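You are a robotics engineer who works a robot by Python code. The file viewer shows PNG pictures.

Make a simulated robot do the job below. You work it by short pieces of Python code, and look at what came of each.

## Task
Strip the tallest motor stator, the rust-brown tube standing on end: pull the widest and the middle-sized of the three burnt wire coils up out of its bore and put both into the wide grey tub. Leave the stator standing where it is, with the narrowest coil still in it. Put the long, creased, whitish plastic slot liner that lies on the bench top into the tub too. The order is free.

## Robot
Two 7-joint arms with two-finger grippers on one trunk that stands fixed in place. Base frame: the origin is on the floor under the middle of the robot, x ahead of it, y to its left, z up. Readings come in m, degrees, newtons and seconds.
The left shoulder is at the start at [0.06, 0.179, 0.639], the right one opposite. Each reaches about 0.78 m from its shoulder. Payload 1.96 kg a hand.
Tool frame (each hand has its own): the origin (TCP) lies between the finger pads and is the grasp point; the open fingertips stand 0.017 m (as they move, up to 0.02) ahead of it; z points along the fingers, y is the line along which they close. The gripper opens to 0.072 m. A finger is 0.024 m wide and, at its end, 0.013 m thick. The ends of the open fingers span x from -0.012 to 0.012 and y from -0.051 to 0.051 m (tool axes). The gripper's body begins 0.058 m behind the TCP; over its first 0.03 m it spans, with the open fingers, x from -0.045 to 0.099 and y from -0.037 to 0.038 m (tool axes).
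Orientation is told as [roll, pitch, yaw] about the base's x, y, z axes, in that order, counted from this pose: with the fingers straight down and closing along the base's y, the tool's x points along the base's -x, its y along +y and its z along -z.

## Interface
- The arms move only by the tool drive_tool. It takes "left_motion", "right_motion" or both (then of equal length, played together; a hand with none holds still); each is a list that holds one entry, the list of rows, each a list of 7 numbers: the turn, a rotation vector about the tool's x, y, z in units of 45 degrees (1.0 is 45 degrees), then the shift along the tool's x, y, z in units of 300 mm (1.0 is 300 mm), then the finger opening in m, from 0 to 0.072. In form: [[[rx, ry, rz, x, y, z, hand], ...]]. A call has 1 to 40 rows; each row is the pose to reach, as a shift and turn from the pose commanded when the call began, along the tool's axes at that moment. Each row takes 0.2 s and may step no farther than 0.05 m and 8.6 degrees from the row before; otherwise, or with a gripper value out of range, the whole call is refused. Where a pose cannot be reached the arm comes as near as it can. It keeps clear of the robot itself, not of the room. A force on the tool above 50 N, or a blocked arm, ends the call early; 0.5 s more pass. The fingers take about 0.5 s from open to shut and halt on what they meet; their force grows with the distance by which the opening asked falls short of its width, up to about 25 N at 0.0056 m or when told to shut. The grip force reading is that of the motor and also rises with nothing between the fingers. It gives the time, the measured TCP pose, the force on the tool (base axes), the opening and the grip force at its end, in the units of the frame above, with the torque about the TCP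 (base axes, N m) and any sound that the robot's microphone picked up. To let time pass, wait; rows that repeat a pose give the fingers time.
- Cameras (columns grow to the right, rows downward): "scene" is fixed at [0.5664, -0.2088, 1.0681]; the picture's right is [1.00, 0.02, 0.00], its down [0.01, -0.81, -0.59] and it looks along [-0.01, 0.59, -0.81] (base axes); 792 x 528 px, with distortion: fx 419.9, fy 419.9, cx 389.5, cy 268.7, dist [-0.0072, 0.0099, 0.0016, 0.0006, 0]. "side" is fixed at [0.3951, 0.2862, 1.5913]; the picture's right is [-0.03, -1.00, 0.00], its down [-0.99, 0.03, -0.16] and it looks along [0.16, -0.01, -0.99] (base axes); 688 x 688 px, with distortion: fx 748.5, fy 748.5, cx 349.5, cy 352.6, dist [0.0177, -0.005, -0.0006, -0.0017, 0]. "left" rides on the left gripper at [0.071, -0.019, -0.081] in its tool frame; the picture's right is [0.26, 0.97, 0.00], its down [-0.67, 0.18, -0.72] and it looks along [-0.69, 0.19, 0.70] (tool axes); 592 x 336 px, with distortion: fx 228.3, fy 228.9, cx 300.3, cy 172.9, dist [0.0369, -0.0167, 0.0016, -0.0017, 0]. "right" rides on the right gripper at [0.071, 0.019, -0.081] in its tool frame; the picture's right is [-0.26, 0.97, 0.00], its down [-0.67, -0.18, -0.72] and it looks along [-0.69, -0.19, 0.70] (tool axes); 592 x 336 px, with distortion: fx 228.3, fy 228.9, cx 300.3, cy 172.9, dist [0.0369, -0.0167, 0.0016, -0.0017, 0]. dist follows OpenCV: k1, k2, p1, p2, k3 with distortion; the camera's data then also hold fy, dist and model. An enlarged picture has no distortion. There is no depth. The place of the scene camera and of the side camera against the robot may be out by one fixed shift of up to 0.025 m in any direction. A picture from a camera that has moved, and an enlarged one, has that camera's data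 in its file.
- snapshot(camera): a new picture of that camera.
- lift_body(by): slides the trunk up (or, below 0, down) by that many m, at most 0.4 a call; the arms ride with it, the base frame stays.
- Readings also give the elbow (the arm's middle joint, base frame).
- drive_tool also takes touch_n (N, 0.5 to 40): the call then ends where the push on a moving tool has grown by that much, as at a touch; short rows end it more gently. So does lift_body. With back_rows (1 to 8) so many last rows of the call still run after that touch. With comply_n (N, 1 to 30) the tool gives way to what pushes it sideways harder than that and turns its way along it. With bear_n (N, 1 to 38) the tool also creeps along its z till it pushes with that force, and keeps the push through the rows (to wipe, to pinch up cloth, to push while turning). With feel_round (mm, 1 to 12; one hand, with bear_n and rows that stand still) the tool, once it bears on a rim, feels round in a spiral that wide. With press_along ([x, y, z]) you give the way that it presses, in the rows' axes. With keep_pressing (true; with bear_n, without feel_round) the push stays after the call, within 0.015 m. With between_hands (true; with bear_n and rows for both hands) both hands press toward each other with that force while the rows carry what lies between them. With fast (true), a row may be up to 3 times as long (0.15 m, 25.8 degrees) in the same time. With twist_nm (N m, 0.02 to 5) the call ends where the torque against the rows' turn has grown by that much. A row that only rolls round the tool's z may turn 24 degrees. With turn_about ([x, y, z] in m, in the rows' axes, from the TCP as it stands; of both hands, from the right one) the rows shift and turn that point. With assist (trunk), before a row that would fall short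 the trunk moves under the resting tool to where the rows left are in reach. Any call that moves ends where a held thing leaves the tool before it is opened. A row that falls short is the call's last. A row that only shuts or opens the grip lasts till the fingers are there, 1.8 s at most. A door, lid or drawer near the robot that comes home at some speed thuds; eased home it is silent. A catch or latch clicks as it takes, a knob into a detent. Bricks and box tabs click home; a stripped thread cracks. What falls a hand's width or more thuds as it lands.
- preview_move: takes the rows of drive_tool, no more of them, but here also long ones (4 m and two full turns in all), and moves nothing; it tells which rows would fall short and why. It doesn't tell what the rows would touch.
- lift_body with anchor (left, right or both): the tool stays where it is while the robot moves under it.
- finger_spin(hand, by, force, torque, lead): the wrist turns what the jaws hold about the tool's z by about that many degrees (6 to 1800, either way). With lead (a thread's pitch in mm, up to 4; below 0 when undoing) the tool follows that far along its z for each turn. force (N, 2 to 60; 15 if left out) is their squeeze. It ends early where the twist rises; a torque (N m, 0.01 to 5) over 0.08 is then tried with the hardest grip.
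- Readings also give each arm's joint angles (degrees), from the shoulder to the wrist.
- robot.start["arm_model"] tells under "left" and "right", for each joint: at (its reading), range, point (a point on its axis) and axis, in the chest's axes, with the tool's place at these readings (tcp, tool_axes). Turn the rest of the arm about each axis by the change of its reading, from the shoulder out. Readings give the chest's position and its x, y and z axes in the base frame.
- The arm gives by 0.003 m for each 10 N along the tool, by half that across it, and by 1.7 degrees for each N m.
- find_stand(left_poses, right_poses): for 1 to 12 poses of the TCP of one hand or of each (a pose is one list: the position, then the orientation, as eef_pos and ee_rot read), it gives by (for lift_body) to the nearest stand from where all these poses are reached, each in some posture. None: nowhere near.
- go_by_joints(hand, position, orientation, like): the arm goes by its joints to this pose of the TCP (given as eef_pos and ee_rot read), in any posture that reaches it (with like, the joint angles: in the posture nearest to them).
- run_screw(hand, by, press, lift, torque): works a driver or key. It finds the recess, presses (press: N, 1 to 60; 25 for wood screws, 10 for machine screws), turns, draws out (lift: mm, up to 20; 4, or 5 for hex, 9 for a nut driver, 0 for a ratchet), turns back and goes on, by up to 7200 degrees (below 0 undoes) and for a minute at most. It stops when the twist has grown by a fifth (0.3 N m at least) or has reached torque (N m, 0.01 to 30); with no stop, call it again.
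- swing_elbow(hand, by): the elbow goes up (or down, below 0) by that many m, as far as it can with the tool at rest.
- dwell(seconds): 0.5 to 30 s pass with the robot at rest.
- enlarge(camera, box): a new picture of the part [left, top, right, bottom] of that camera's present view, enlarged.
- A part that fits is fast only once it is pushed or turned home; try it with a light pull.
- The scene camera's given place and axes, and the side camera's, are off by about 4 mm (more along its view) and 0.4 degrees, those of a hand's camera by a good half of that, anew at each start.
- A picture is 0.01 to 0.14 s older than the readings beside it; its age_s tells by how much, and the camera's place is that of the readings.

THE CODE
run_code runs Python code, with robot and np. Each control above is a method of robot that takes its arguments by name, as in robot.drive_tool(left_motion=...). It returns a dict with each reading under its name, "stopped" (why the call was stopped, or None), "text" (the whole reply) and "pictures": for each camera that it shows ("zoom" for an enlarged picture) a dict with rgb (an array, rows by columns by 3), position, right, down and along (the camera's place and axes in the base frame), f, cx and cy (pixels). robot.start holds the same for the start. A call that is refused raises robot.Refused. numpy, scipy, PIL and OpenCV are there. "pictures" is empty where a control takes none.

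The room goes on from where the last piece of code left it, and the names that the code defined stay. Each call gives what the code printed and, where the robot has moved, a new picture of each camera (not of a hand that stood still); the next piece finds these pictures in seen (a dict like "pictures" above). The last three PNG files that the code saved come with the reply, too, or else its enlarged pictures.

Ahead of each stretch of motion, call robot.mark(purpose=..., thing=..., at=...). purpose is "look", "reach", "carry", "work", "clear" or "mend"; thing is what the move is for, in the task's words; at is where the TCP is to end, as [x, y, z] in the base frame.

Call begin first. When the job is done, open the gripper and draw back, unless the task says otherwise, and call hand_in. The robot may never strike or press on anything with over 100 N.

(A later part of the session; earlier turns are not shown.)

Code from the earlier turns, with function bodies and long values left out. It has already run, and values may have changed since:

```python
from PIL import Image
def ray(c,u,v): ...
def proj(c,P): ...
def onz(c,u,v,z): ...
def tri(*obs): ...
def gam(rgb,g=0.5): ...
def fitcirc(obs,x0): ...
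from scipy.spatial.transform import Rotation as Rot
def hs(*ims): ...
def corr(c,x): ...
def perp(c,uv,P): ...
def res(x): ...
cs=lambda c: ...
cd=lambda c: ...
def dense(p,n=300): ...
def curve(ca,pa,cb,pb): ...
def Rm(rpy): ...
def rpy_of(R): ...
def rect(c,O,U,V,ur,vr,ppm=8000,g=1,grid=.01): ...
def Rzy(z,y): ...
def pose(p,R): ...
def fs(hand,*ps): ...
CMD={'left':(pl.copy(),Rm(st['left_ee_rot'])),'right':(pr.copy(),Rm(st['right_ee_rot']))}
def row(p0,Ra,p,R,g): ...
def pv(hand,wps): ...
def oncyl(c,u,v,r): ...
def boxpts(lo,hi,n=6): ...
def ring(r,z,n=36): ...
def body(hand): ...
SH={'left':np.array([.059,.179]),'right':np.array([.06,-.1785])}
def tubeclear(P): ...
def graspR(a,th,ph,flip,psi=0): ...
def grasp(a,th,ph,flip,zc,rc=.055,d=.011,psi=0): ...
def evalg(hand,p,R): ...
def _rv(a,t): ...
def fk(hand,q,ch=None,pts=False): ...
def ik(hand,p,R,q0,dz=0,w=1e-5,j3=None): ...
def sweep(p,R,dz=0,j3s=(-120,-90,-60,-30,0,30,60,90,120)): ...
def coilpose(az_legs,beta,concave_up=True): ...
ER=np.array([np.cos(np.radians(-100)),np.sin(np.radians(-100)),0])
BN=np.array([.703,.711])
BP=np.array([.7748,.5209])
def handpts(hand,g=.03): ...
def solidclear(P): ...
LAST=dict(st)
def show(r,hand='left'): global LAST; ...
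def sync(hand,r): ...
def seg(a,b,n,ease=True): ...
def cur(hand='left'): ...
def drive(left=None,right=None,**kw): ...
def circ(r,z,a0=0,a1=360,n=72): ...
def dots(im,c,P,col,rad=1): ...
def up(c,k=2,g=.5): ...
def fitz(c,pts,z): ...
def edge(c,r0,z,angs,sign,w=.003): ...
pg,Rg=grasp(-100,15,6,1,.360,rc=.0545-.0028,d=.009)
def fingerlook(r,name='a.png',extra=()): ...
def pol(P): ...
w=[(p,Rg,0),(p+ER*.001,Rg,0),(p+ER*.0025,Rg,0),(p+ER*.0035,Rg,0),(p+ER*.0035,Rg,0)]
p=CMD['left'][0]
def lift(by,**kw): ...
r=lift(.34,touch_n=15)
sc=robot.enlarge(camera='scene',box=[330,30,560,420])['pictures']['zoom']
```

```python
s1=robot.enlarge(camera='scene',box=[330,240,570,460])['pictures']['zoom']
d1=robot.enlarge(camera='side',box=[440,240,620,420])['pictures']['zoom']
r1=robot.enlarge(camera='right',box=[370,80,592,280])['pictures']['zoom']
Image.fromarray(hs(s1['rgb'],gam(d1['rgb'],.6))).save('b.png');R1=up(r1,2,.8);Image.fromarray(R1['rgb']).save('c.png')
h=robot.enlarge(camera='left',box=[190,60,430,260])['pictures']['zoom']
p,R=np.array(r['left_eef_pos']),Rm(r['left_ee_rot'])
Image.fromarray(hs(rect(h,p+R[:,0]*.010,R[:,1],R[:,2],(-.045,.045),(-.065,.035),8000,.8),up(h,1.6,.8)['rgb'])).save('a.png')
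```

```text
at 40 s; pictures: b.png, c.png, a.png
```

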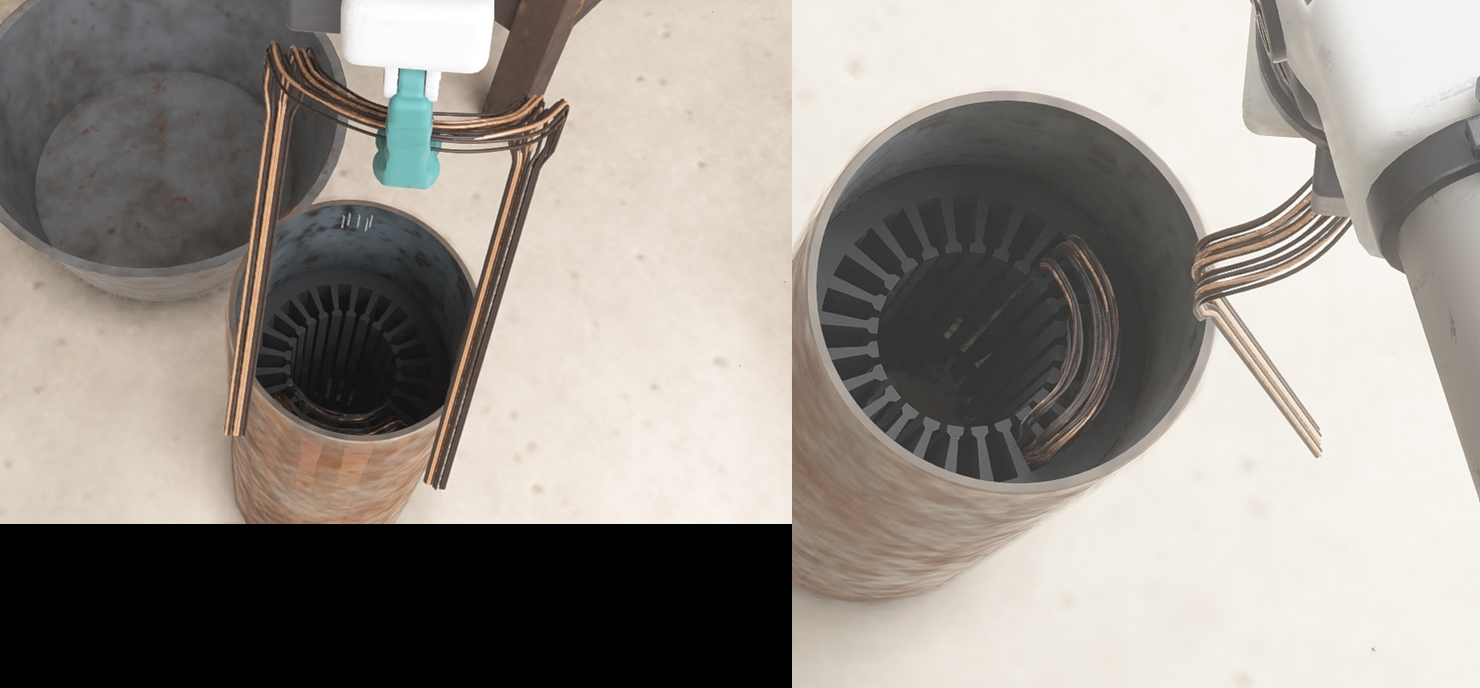

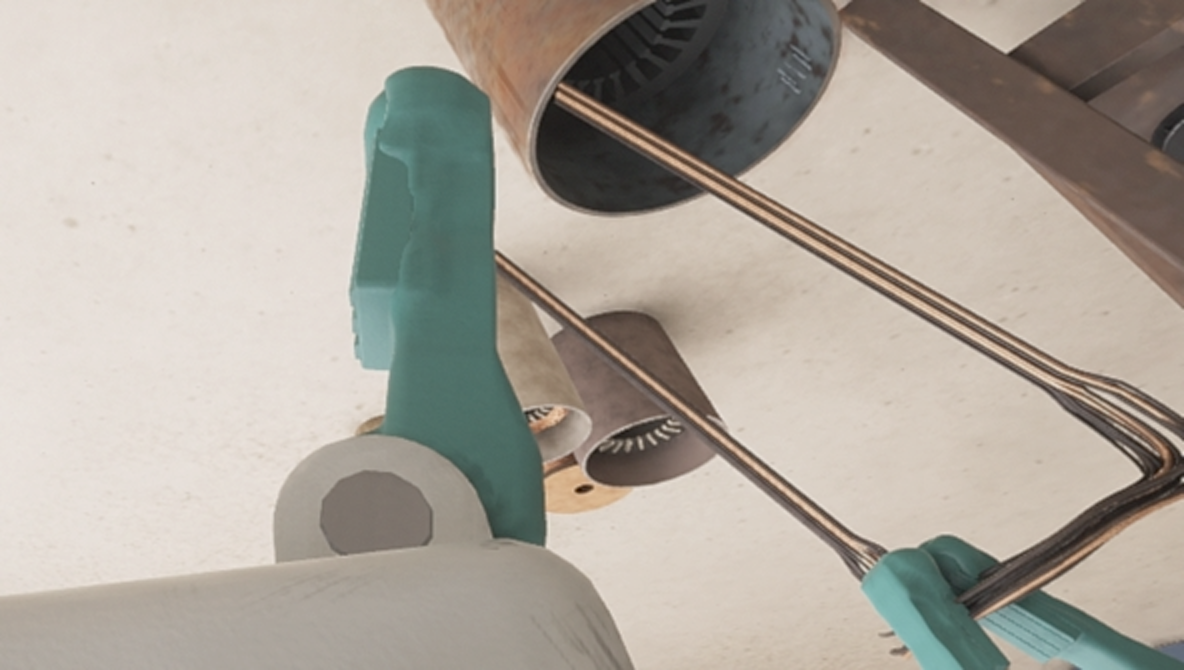

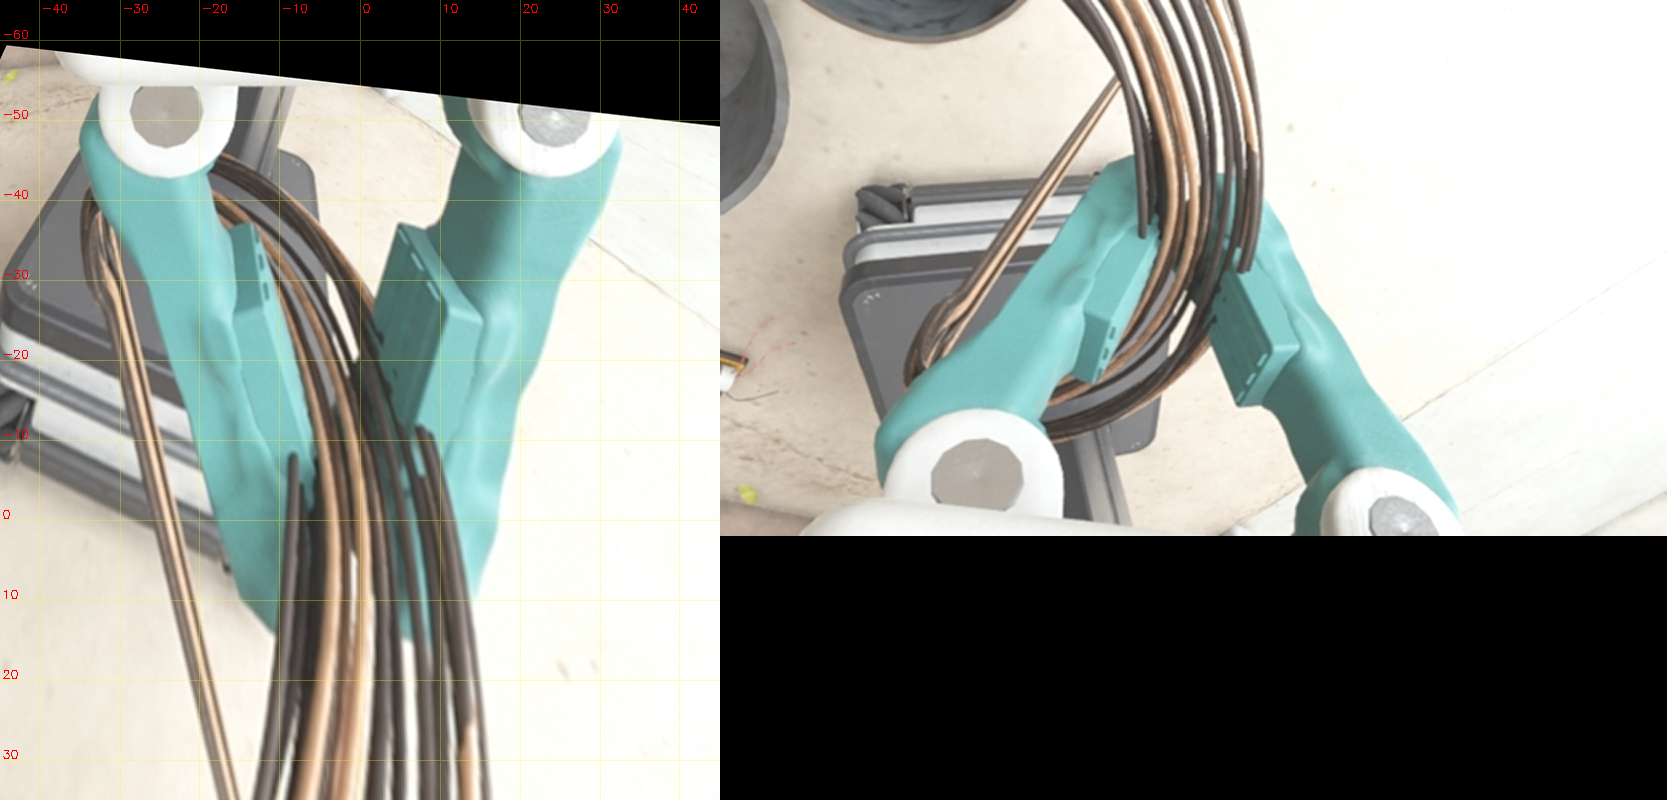

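```python
tipA,e=tri((cs(s1),234,435),(cd(d1),1320-792,444),(R1,557,93));print(tipA,e)
neckA,e=tri((cs(s1),279,113),(R1,1058,380));print(neckA,e,np.linalg.norm(tipA-neckA),(tipA-neckA)/np.linalg.norm(tipA-neckA))
topA,e=tri((cs(s1),288,47),(cd(d1),1200-792,275));print(topA,e)
neckB,e=tri((cs(s1),524,168),(R1,835,535));print(neckB,e,np.linalg.norm(neckB-neckA))
tipB=neckB+tipA-neckA;print(tipB,proj(cs(s1),tipB))
for P in(tipA,neckA,topA,neckB,tipB):print(np.round(R.T@(P-p),4))
print(pol(onz(cd(d1),1067-792,310,.345)),pol(onz(cd(d1),1119-792,320,.345)))
```

```text
[ 0.54935264 -0.04406385  0.49389114] [0.0012579602918539688, 0.0005296403139820308, 0.0008326694855939264]
[0.5707311  0.04575009 0.68290293] [0.00131734377663401, 0.0013173437766339255] 0.21035456002665245 [-0.10163059 -0.42696456 -0.89853908]
[0.57190866 0.05815066 0.71776986] [0.001418248452189409, 0.0014182484521892548]
[0.67961805 0.01997005 0.6784705 ] [0.002653576178787376, 0.0026535761787872887] 0.11198493929524733
[ 0.6582396 -0.0698439  0.4894587] [[432.50485155 491.9904136 ]]
[-0.0834 -0.0057  0.2393]
[-0.0573 -0.0449  0.0343]
[-0.0546 -0.0478 -0.0026]
[ 0.0532 -0.0397  0.0514]
[ 0.0271 -0.0004  0.2564]
r 0.0406 a -80 z 0.3450 r 0.0626 a -88 z 0.3450
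at 40 s; pictures: none, as the robot has not moved
```

```python
BS=np.array([-.711,.703])
def bench(P): P=np.array(P)[:2]-BP;return np.round([P@BS,P@BN],4)
def handR(az,pitch,tw):
    a=np.radians(az);b=np.radians(pitch);hz=np.array([np.cos(a),np.sin(a),0]);z=hz*np.cos(b)-np.array([0,0,np.sin(b)]);y=hz*np.sin(b)+np.array([0,0,np.cos(b)])
    return Rot.from_rotvec(hz*np.radians(tw)).as_matrix()@Rzy(z,y)
def tips(p,R,ang=14.5):
    x=R[:,0];g=np.array([0,0,-1.]);d=g-x*(x@g);d/=np.linalg.norm(d);f=np.cross(d,x)
    m=p+.25*(d*np.cos(np.radians(ang))+f*np.sin(np.radians(ang)));return m+.055*x,m-.055*x
print(np.round(tips(*CMD['left']),3), np.round(handR(-100,75,6)-CMD['left'][1],2))
def wristpose(azw,dist,zw,R):
    w=np.r_[SH['left']+np.array([.002,-.001])+dist*np.array([np.cos(np.radians(azw)),np.sin(np.radians(azw))]),zw];return w+R[:,2]*.188
for az,pt,tw in[(-10,12,30),(-15,12,35),(-15,15,35),(-20,15,40),(-5,15,35)]:
    R=handR(az,pt,tw);p=wristpose(19.5,.578,.97,R);t1,t2=tips(p,R)
    print(az,pt,tw,np.round(p,3),np.round(t1,3),np.round(t2,3),round(np.linalg.norm(t1[:2]-SH['left']),3),np.round(R[:,2],2))
w0=CMD['left'][0]-CMD['left'][1][:,2]*.188;v=w0[:2]-SH['left'];print(w0,np.linalg.norm(v),np.degrees(np.arctan2(v[1],v[0])))
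def sm(t): t=np.clip(t,0,1);return 3*t*t-2*t**3
def path1(n,dist,zw=.96,tw=33):
    o=[]
    for i in range(1,n+1):
        s_=sm(i/n);R=handR(-100+88*s_,75-60*s_,6+(tw-6)*sm((i/n-.55)/.45))
        o.append((wristpose(-12.9+32*s_,.559+(dist-.559)*s_**2,w0[2]+(zw-w0[2])*s_,R),R,0))
    return o
q=np.array(LAST['left_joint angles'])
for p,R,g in path1(30,.578)[::3]:
    q,e=ik('left',p,R,q,.339);print(np.round(p,3),np.round(q),round(e,4),np.round(tips(p,R)[0],3))
for d in(.57,.578,.583):print(d,pv('left',path1(30,d)))
```

```text
[[ 0.685 -0.068  0.499]
 [ 0.577 -0.052  0.488]] [[-0.   -0.03 -0.  ]
 [-0.03  0.   -0.  ]
 [ 0.01 -0.    0.  ]]
-10 12 30 [0.79  0.358 0.936] [0.881 0.513 0.754] [0.865 0.42  0.699] 0.888 [ 0.98 -0.07 -0.18]
-15 12 35 [0.789 0.345 0.938] [0.897 0.506 0.771] [0.874 0.419 0.708] 0.9 [ 0.98 -0.14 -0.17]
-15 15 35 [0.788 0.351 0.93 ] [0.897 0.512 0.763] [0.873 0.425 0.7  ] 0.901 [ 0.97 -0.11 -0.21]
-20 15 40 [0.787 0.338 0.933] [0.914 0.503 0.783] [0.885 0.423 0.712] 0.914 [ 0.96 -0.17 -0.2 ]
-5 15 35 [0.789 0.383 0.93 ] [0.868 0.561 0.763] [0.86  0.471 0.7  ] 0.894 [ 0.98  0.06 -0.21]
[0.60675769 0.05662091 0.91516539] 0.5612620909857 -12.594096558245555
[0.616 0.002 0.735] [ -31.   79.  -48.   46. -112.  -68.  -21.] 0.0 [ 0.685 -0.073  0.5  ]
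[0.622 0.009 0.739] [ -29.   79.  -47.   46. -110.  -68.  -19.] 0.0 [ 0.695 -0.062  0.504]
[0.635 0.022 0.75 ] [ -26.   78.  -45.   46. -106.  -68.  -16.] 0.0 [ 0.717 -0.038  0.515]
[0.657 0.044 0.766] [ -21.   77.  -43.   46. -101.  -66.  -12.] 0.0 [0.749 0.    0.531]
[0.687 0.077 0.788] [-16.  76. -41.  45. -95. -63.  -9.] 0.0 [0.786 0.054 0.553]
[0.721 0.123 0.815] [-10.  75. -38.  44. -88. -57.  -6.] 0.0 [0.822 0.124 0.58 ]
[0.754 0.184 0.844] [ -4.  75. -36.  41. -81. -50.  -8.] 0.0 [0.859 0.214 0.613]
[0.778 0.253 0.874] [  2.  75. -34.  38. -73. -41. -16.] 0.0 [0.888 0.329 0.656]
[0.788 0.312 0.9  ] [  6.  76. -33.  35. -64. -34. -28.] 0.0 [0.896 0.435 0.703]
[0.79  0.348 0.916] [  9.  77. -33.  33. -58. -31. -39.] 0.0 [0.891 0.502 0.738]
0.57 every row is in reach
0.578 every row is in reach
0.583 every row is in reach
at 40 s; pictures: scene, side
```

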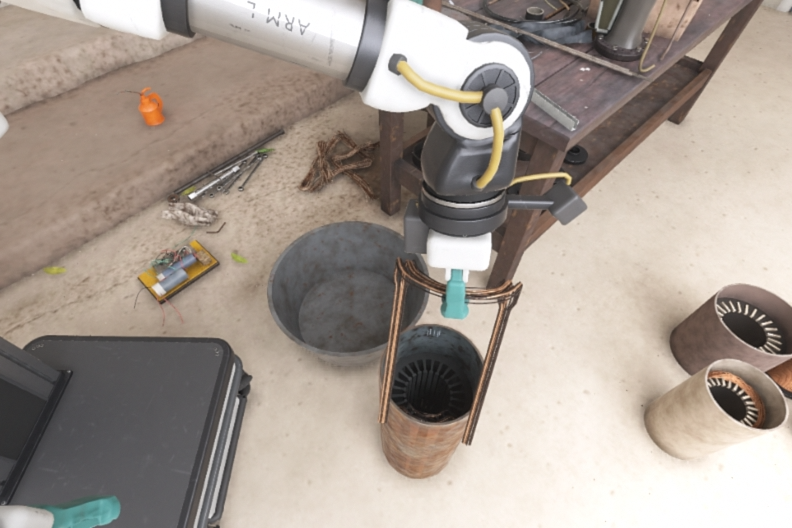

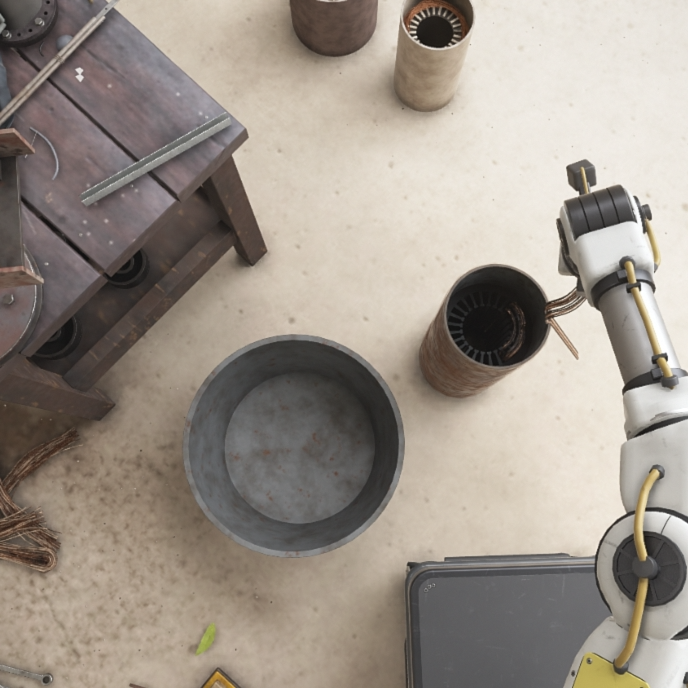

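```python
def path1(n,dist=.58,zw=.955,tw=28):
    o=[]
    for i in range(1,n+1):
        s_=sm(i/n);R=handR(-98.4+88.4*s_,75-60*s_,6+(tw-6)*sm((i/n-.55)/.45))
        o.append((wristpose(-12.55+30.3*s_,.559+(dist-.559)*s_**2,w0[2]+(zw-w0[2])*s_,R),R,0))
    return o
w=path1(26)
print(np.round(tips(*w[-1][:2]),3))
robot.mark(purpose='carry',thing='widest coil, to rake the out-of-reach slot liner nearer',at=w[-1][0].tolist())
r=drive(left=w)
print(w[-1][0],rpy_of(w[-1][1]))
```

```text
[[0.886 0.495 0.724]
 [0.869 0.399 0.673]]
t 43.9 stopped stopped in row 19 (left hand): the held thing left the tool; the commanded pose is now the measured one
{'left_eef_pos': [0.7822, 0.2399, 0.8643], 'left_ee_rot': [63.4, 13.0, -116.6], 'left_force': [-0.1, 1.2, -2.6], 'left_moment': [-0.02, 0.02, 0.0], 'left_finger_gap': 0.0, 'left_gripper_force': 20.0, 'left_joint angles': [0.3, 75.9, -35.1, 38.5, -73.3, -40.1, -11.8], 'left_elbow': [0.3291, 0.2029, 1.0145], "left joints allow a turn about the tool's z of": [160.0, -180.0], 'chest position': [0.0029, 0.0004, 0.9765]}
["left joints allow a turn about the tool's z of: [160.0, -180.0]", 'stopped in row 19 (left hand): the held thing left the tool; the commanded pose is now the measured one']
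[0.79619154 0.34578431 0.91203755] [  75.   28. -100.]
at 44 s; pictures: scene, left, side
```

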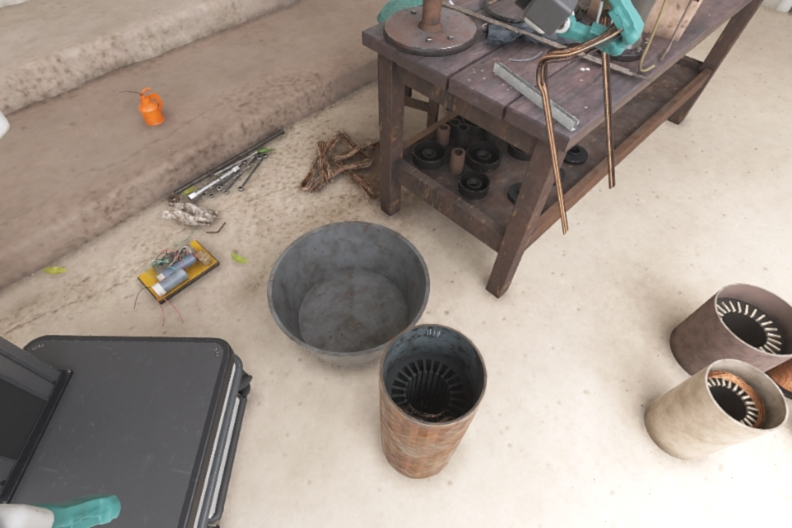

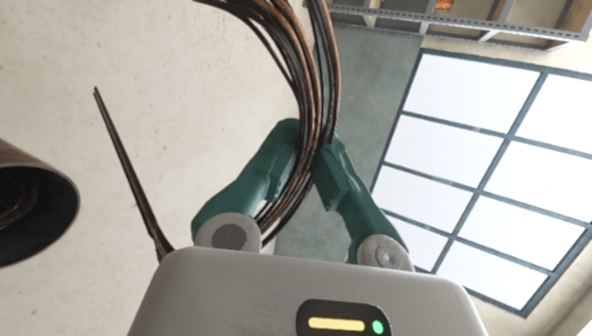

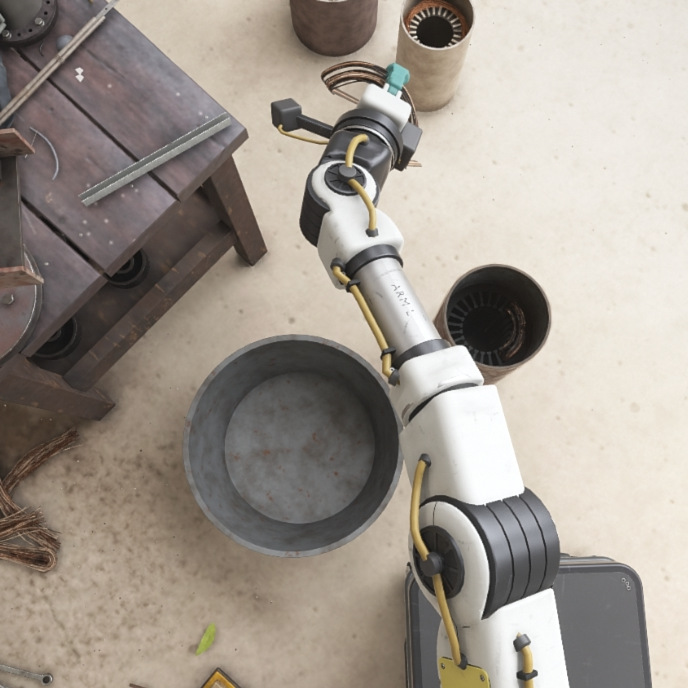

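```python
s1=robot.enlarge(camera='scene',box=[480,0,700,250])['pictures']['zoom']
d1=robot.enlarge(camera='side',box=[270,30,450,210])['pictures']['zoom']
rr=robot.snapshot(camera='right')['pictures']['right']
hl=robot.snapshot(camera='left')['pictures']['left']
Image.fromarray(hs(s1['rgb'],gam(d1['rgb'],.7))).save('b.png');R1=up(rr,2,.8);HL=up(hl,2,.8);Image.fromarray(np.vstack([R1['rgb'],HL['rgb']])).save('c.png')
h=robot.enlarge(camera='left',box=[190,60,430,260])['pictures']['zoom']
p,R=np.array(r['left_eef_pos']),Rm(r['left_ee_rot'])
Image.fromarray(hs(rect(h,p+R[:,0]*.010,R[:,1],R[:,2],(-.045,.045),(-.065,.035),8000,.6),up(h,1.6,.6)['rgb'])).save('a.png')
print(np.round(tips(p,R),3),proj(cs(s1),tips(p,R)))
```

```text
[[0.887 0.308 0.641]
 [0.839 0.213 0.616]] [[433.42095121 341.19189168]
 [388.40976285 460.53099781]]
at 44 s; pictures: b.png, c.png, a.png
```

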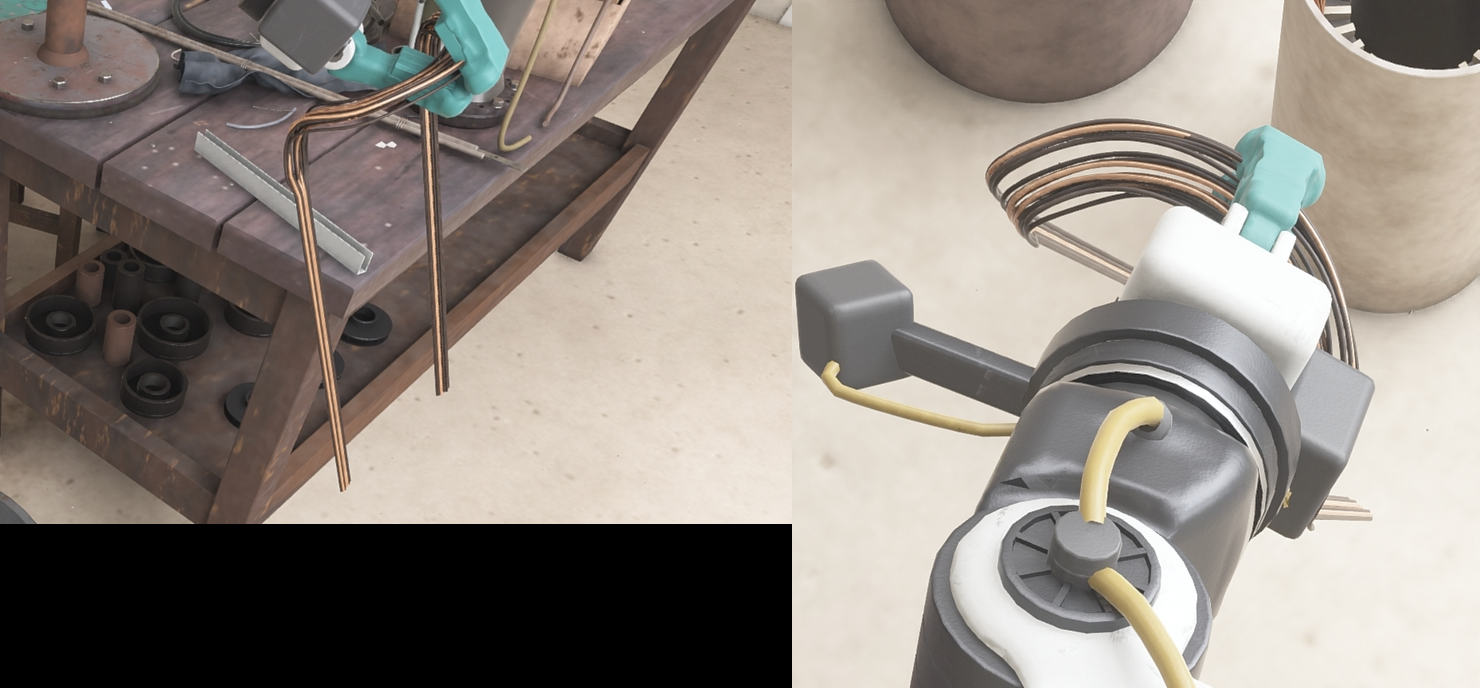

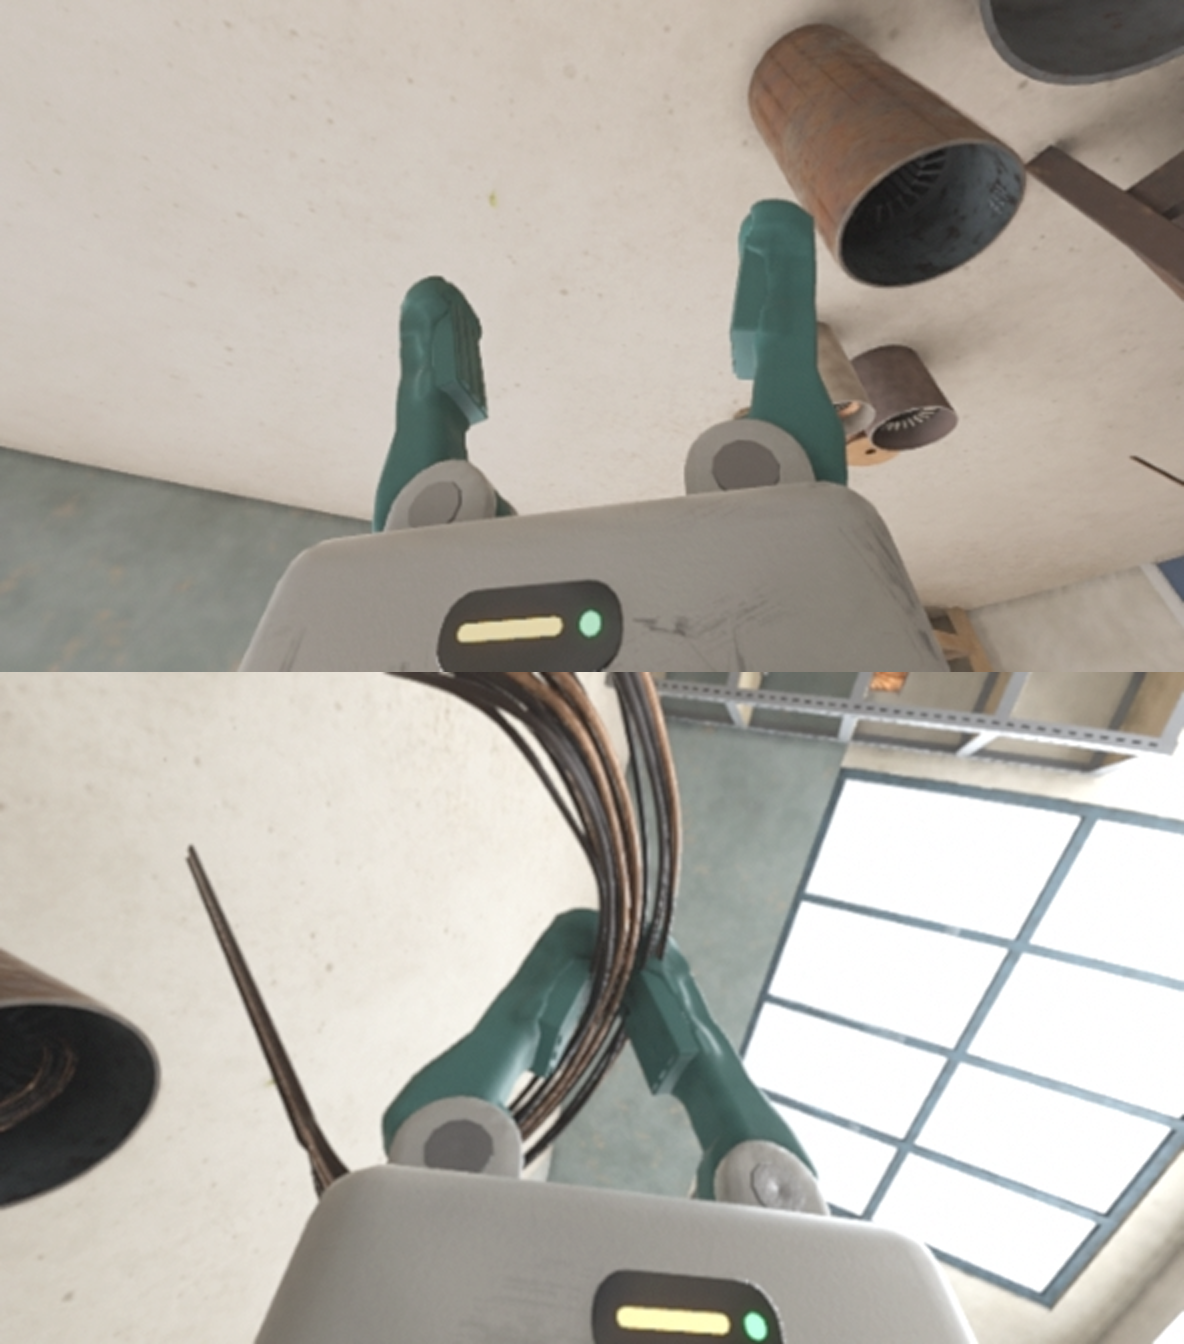

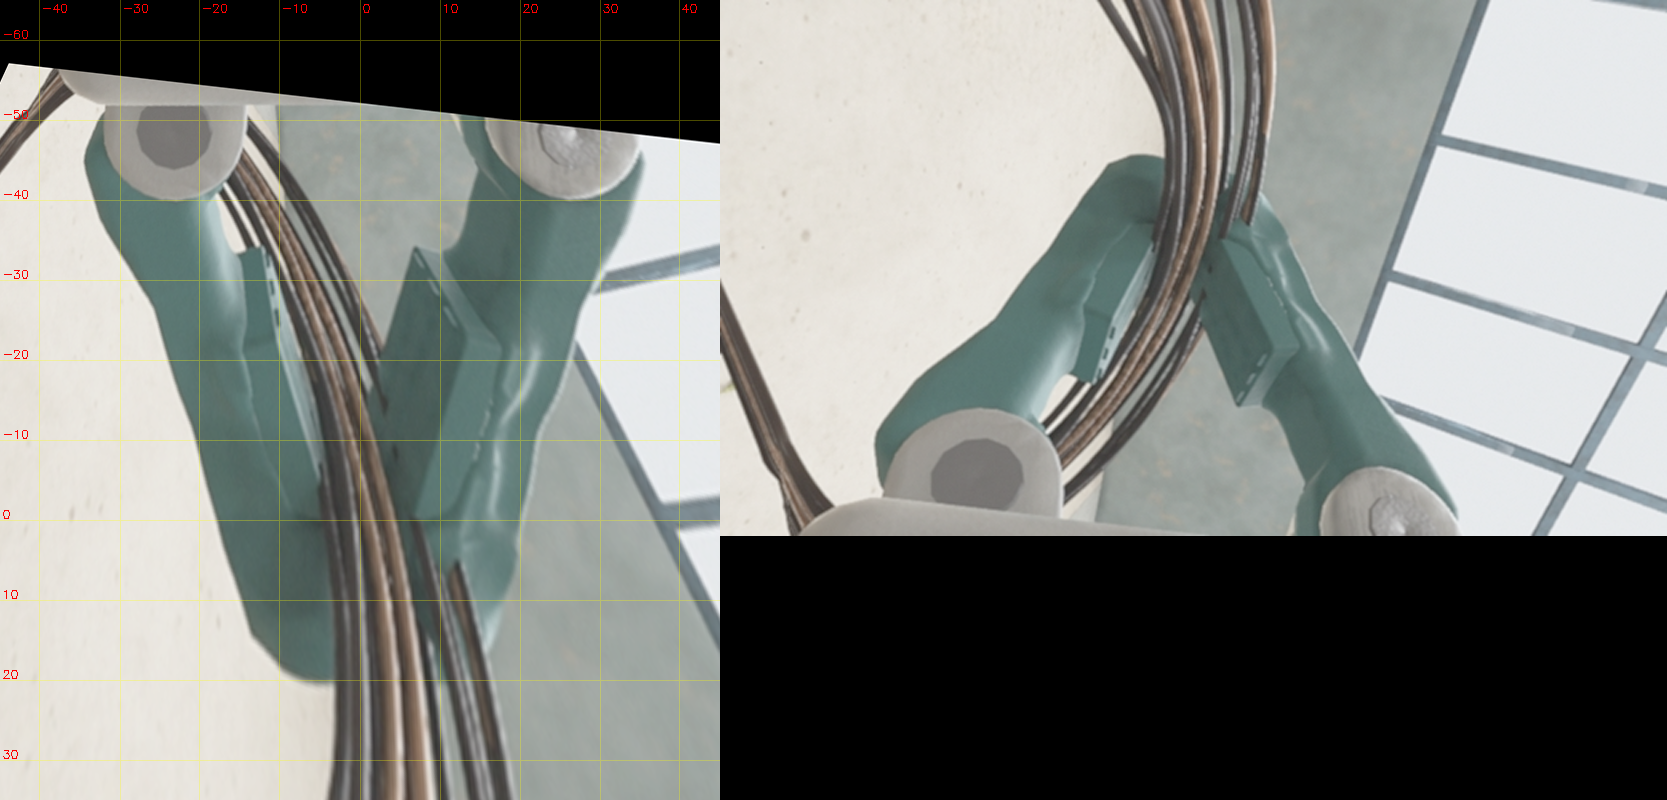

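```python
tR,e=tri((cs(s1),346,488),(cd(d1),1362-792,512),(HL,189,853-672));print('tipR',tR,e)
print(tri((cs(s1),346,488),(R1,1131,458)))
nR,e=tri((cs(s1),300,200),(HL,303,1125-672));print('neckR',nR,e,np.linalg.norm(nR-tR),(tR-nR)/np.linalg.norm(nR-tR))
nL,e=tri((cs(s1),428,110),(cd(d1),1045-792,238));print('neckL?',nL,e,np.linalg.norm(nL-nR))
o,d=ray(cs(s1),442,392)
for t in np.arange(.6,.8,.001):
    P=o+d*t
    if abs(np.linalg.norm(P-tR)-.108)<.0005:print('tipL',P,(P-tR)@(tR-nR)/.21, np.round(R.T@(P-p),4))
print(np.round(R.T@(tR-p),4),np.round(R.T@(nR-p),4),R.T@[0,0,-1])
```

```text
tipR [0.80506348 0.18911422 0.61286133] [0.0005660421144749449, 0.0015832772206493977, 0.0012856482261313098]
(array([0.80613111, 0.18819836, 0.61180673]), [0.0021280954238457783, 0.0021280954238456938])
neckR [0.72560169 0.22612213 0.80137233] [0.0004656304665305841, 0.0004656304665307017] 0.2078945822083755 [ 0.38222155 -0.1780129  -0.90676243]
neckL? [0.80632036 0.29745677 0.8131484 ] [0.001352509493360239, 0.0013525094933600288] 0.10836424643861824
tipL [0.88159928 0.26135461 0.63488328] -0.003538931683360579 [ 0.0105 -0.1772  0.1774]
tipL [0.88205065 0.26201088 0.63427866] -0.0029410294561805885 [ 0.0111 -0.1778  0.1778]
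[-0.0908 -0.1927  0.1448] [-0.0509 -0.0671 -0.0161] [-0.22495105 -0.87123712  0.43628305]
at 44 s; pictures: none, as the robot has not moved
```

```python
def wpar(p,R):
    w=p-R[:,2]*.188;v=w[:2]-SH['left']-[.002,-.001];e=rpy_of(R)
    return np.array([np.degrees(np.arctan2(v[1],v[0])),np.linalg.norm(v),w[2],e[2]+90,90-e[0],e[1]])
def wpose(x):
    R=handR(*x[3:6]);return wristpose(*x[:3],R),R
def wpath(x1,n,g=0):
    x0=wpar(*CMD['left']);return [(*wpose(x0+(np.array(x1)-x0)*sm(i/n)),g) for i in range(1,n+1)]
print(wpar(*CMD['left']))
w=wpath([17,.582,.955,-3,15,32],14);print(pv('left',w))
robot.mark(purpose='carry',thing='widest coil, to rake the out-of-reach slot liner nearer',at=w[-1][0].tolist())
r=drive(left=w)
def look3(sb=[470,0,660,190],db=[110,0,350,240]):
    global s1,d1,HL
    s1=robot.enlarge(camera='scene',box=sb)['pictures']['zoom'];d1=robot.enlarge(camera='side',box=db)['pictures']['zoom']
    HL=up(robot.snapshot(camera='left')['pictures']['left'],2,.8)
    Image.fromarray(hs(s1['rgb'],gam(d1['rgb'],.8))).save('b.png');Image.fromarray(HL['rgb']).save('c.png')
look3()
```

```text
[ 12.06747172   0.57512197   0.94632121 -26.6         26.6
  13.        ]
every row is in reach
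t 47.8 stopped None
{'left_eef_pos': [0.7977, 0.3651, 0.9126], 'left_ee_rot': [75.0, 31.7, -93.1], 'left_force': [-0.4, -0.4, -3.0], 'left_moment': [-0.03, 0.05, 0.02], 'left_finger_gap': 0.0, 'left_gripper_force': 20.1, 'left_joint angles': [7.2, 77.4, -34.7, 32.9, -51.4, -20.5, -41.1], 'left_elbow': [0.3256, 0.2318, 1.0068], "left joints allow a turn about the tool's z of": [180.0, -360.0], 'chest position': [0.0028, 0.0008, 0.9765]}
["left joints allow a turn about the tool's z of: [180.0, -360.0]"]
at 48 s; pictures: scene, left, side, b.png, c.png
```

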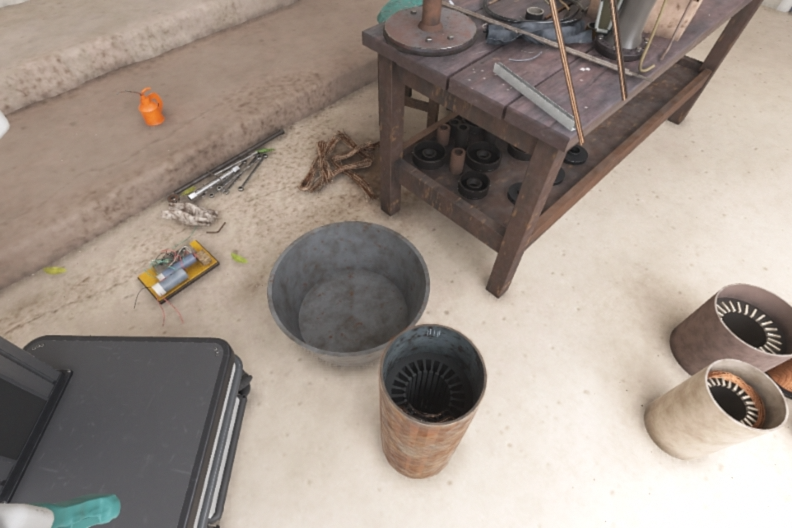

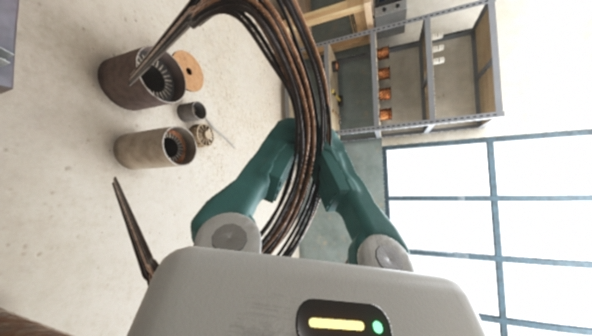

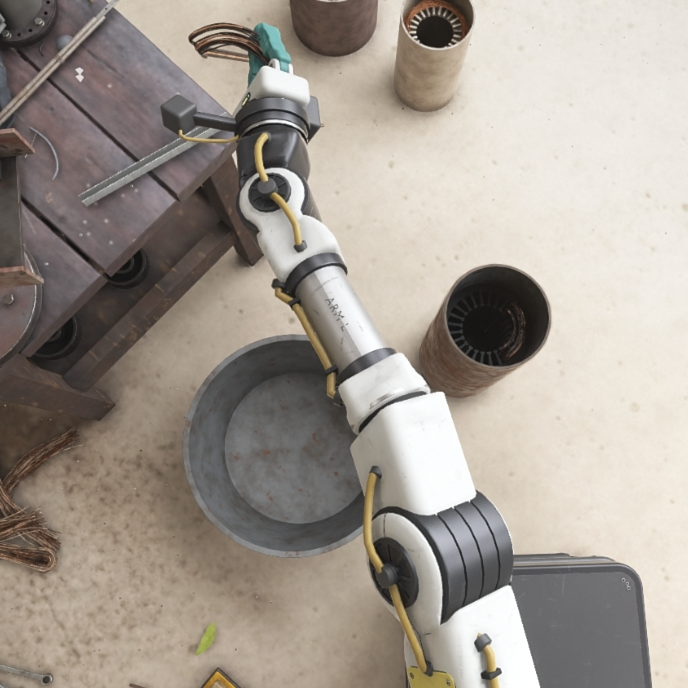

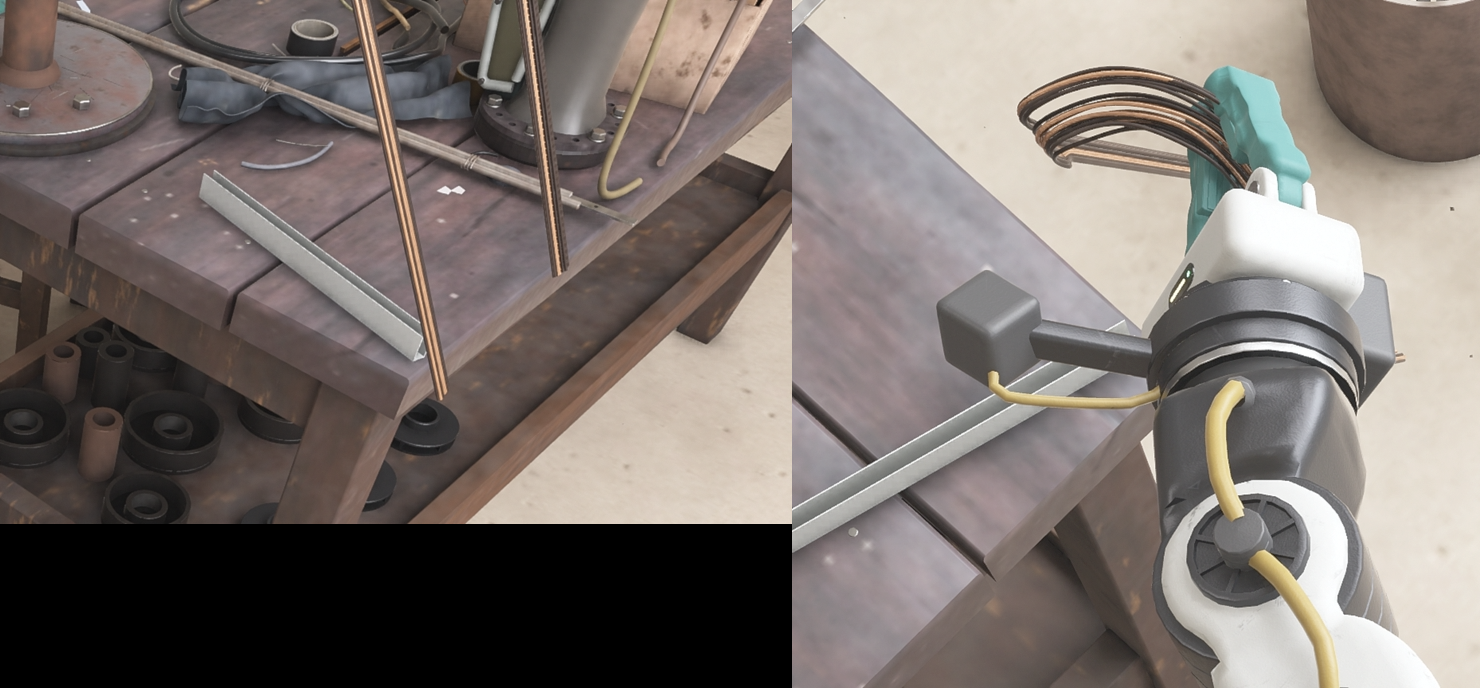

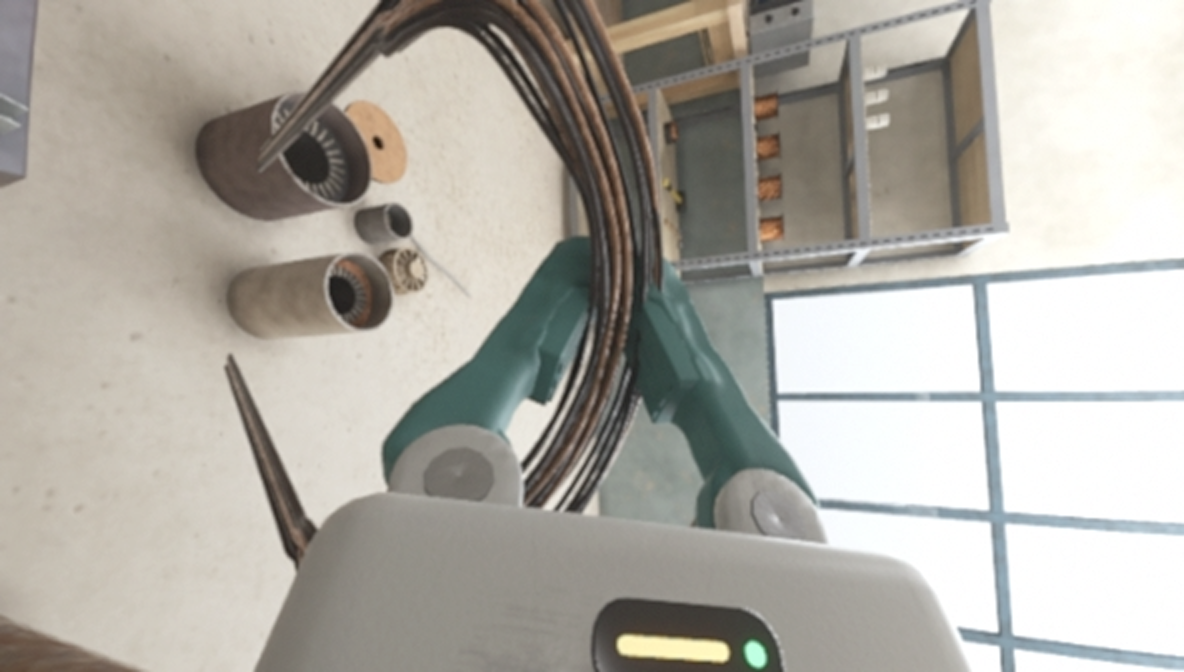

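```python
p,R=np.array(r['left_eef_pos']),Rm(r['left_ee_rot'])
def rep(tL,tR,p):
    v=tL-tR;az=np.degrees(np.arctan2(v[1],v[0]))-90
    for nm,t in(('L',tL),('R',tR)):
        o=t-p;print(nm,np.round(t,4),'off',np.round(o,4),'|%.4f| az %.0f'%(np.hypot(*o[:2]),np.degrees(np.arctan2(o[1],o[0]))),'reach %.4f'%np.linalg.norm(t[:2]-SH['left']),'bench',bench(t))
    print('span %.4f coil az %.0f tilt %.1f'%(np.linalg.norm(v),az,np.degrees(np.arcsin(v[2]/np.linalg.norm(v)))))
tR,e=tri((cs(s1),442,399),(cd(d1),1403-792,358),(HL,229,359));print(e)
tL,e=tri((cs(s1),560,274),(HL,260,168));print(e)
rep(tL,tR,p)
```

```text
[0.0010421329363606087, 0.002981352036226646, 0.0028486637484581084]
[2.6830723752408044e-05, 2.683072375250513e-05]
L [0.9147 0.3939 0.6938] off [ 0.117   0.0288 -0.2188] |0.1205| az 14 reach 0.8823 bench [-0.1888  0.0081]
R [0.8413 0.3186 0.6647] off [ 0.0436 -0.0465 -0.2479] |0.0637| az -47 reach 0.7946 bench [-0.1895 -0.0971]
span 0.1092 coil az -44 tilt 15.5
at 48 s; pictures: none, as the robot has not moved
```

```python
OFF=tL-p;OFFR=tR-p;X0=wpar(*CMD['left']);OFFAZ=X0[3]
def tipof(x,off=None):
    p,R=wpose(x);return p+Rot.from_euler('z',x[3]-OFFAZ,degrees=True).apply(OFF if off is None else off)
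x=X0.copy();x[1]=.584;x[0]+=4.05;x[3]+=9.05
t=tipof(x);LN=np.array([.868,.497]);LD=np.array([-.497,.868]);E0=np.array([.8864,.4504])
print(t,(t[:2]-E0)@LD,(t[:2]-E0)@LN,bench(tipof(x,OFFR)))
w=wpath(x,8);print(pv('left',w))
robot.mark(purpose='reach',thing='slot liner, with the coil leg as a rake',at=(w[-1][0]-[0,0,.09]).tolist())
r=drive(left=w)
if not r['stopped']: r=lift(-.065)
look3([520,60,640,180],[60,0,300,240])
hz=robot.enlarge(camera='left',box=[20,0,240,200])['pictures']['zoom'];HZ=up(hz,2.5,.8);Image.fromarray(HZ['rgb']).save('c.png')
```

```text
[0.89494597 0.47940067 0.69495343] 0.020925233228457164 0.02183123217442225 [-0.1318 -0.0488]
every row is in reach
t 49.9 stopped None
{'left_eef_pos': [0.7817, 0.4321, 0.9136], 'left_ee_rot': [75.0, 31.9, -83.7], 'left_force': [-0.9, -0.1, -1.3], 'left_moment': [-0.07, 0.03, 0.02], 'left_finger_gap': 0.0, 'left_gripper_force': 20.3, 'left_joint angles': [11.2, 78.1, -35.6, 31.8, -49.3, -15.0, -41.2], 'left_elbow': [0.32, 0.2538, 1.0055], "left joints allow a turn about the tool's z of": [190.0, -360.0], 'chest position': [0.0027, 0.0007, 0.9771]}
["left joints allow a turn about the tool's z of: [190.0, -360.0]"]
t 51.2 stopped None
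{'left_eef_pos': [0.7802, 0.4324, 0.8477], 'left_ee_rot': [75.0, 31.9, -83.7], 'left_force': [0.1, -1.3, -2.1], 'left_moment': [-0.02, 0.02, 0.01], 'left_finger_gap': 0.0, 'left_gripper_force': 20.4, 'left_joint angles': [11.2, 77.8, -34.9, 32.4, -48.8, -15.0, -42.5], 'left_elbow': [0.3197, 0.2458, 0.9413], 'chest position': [0.0021, 0.0008, 0.9121]}
['trunk travel left (down, up): [-0.458, 0.532]']
at 51 s; pictures: scene, right, left, side, b.png, c.png
```

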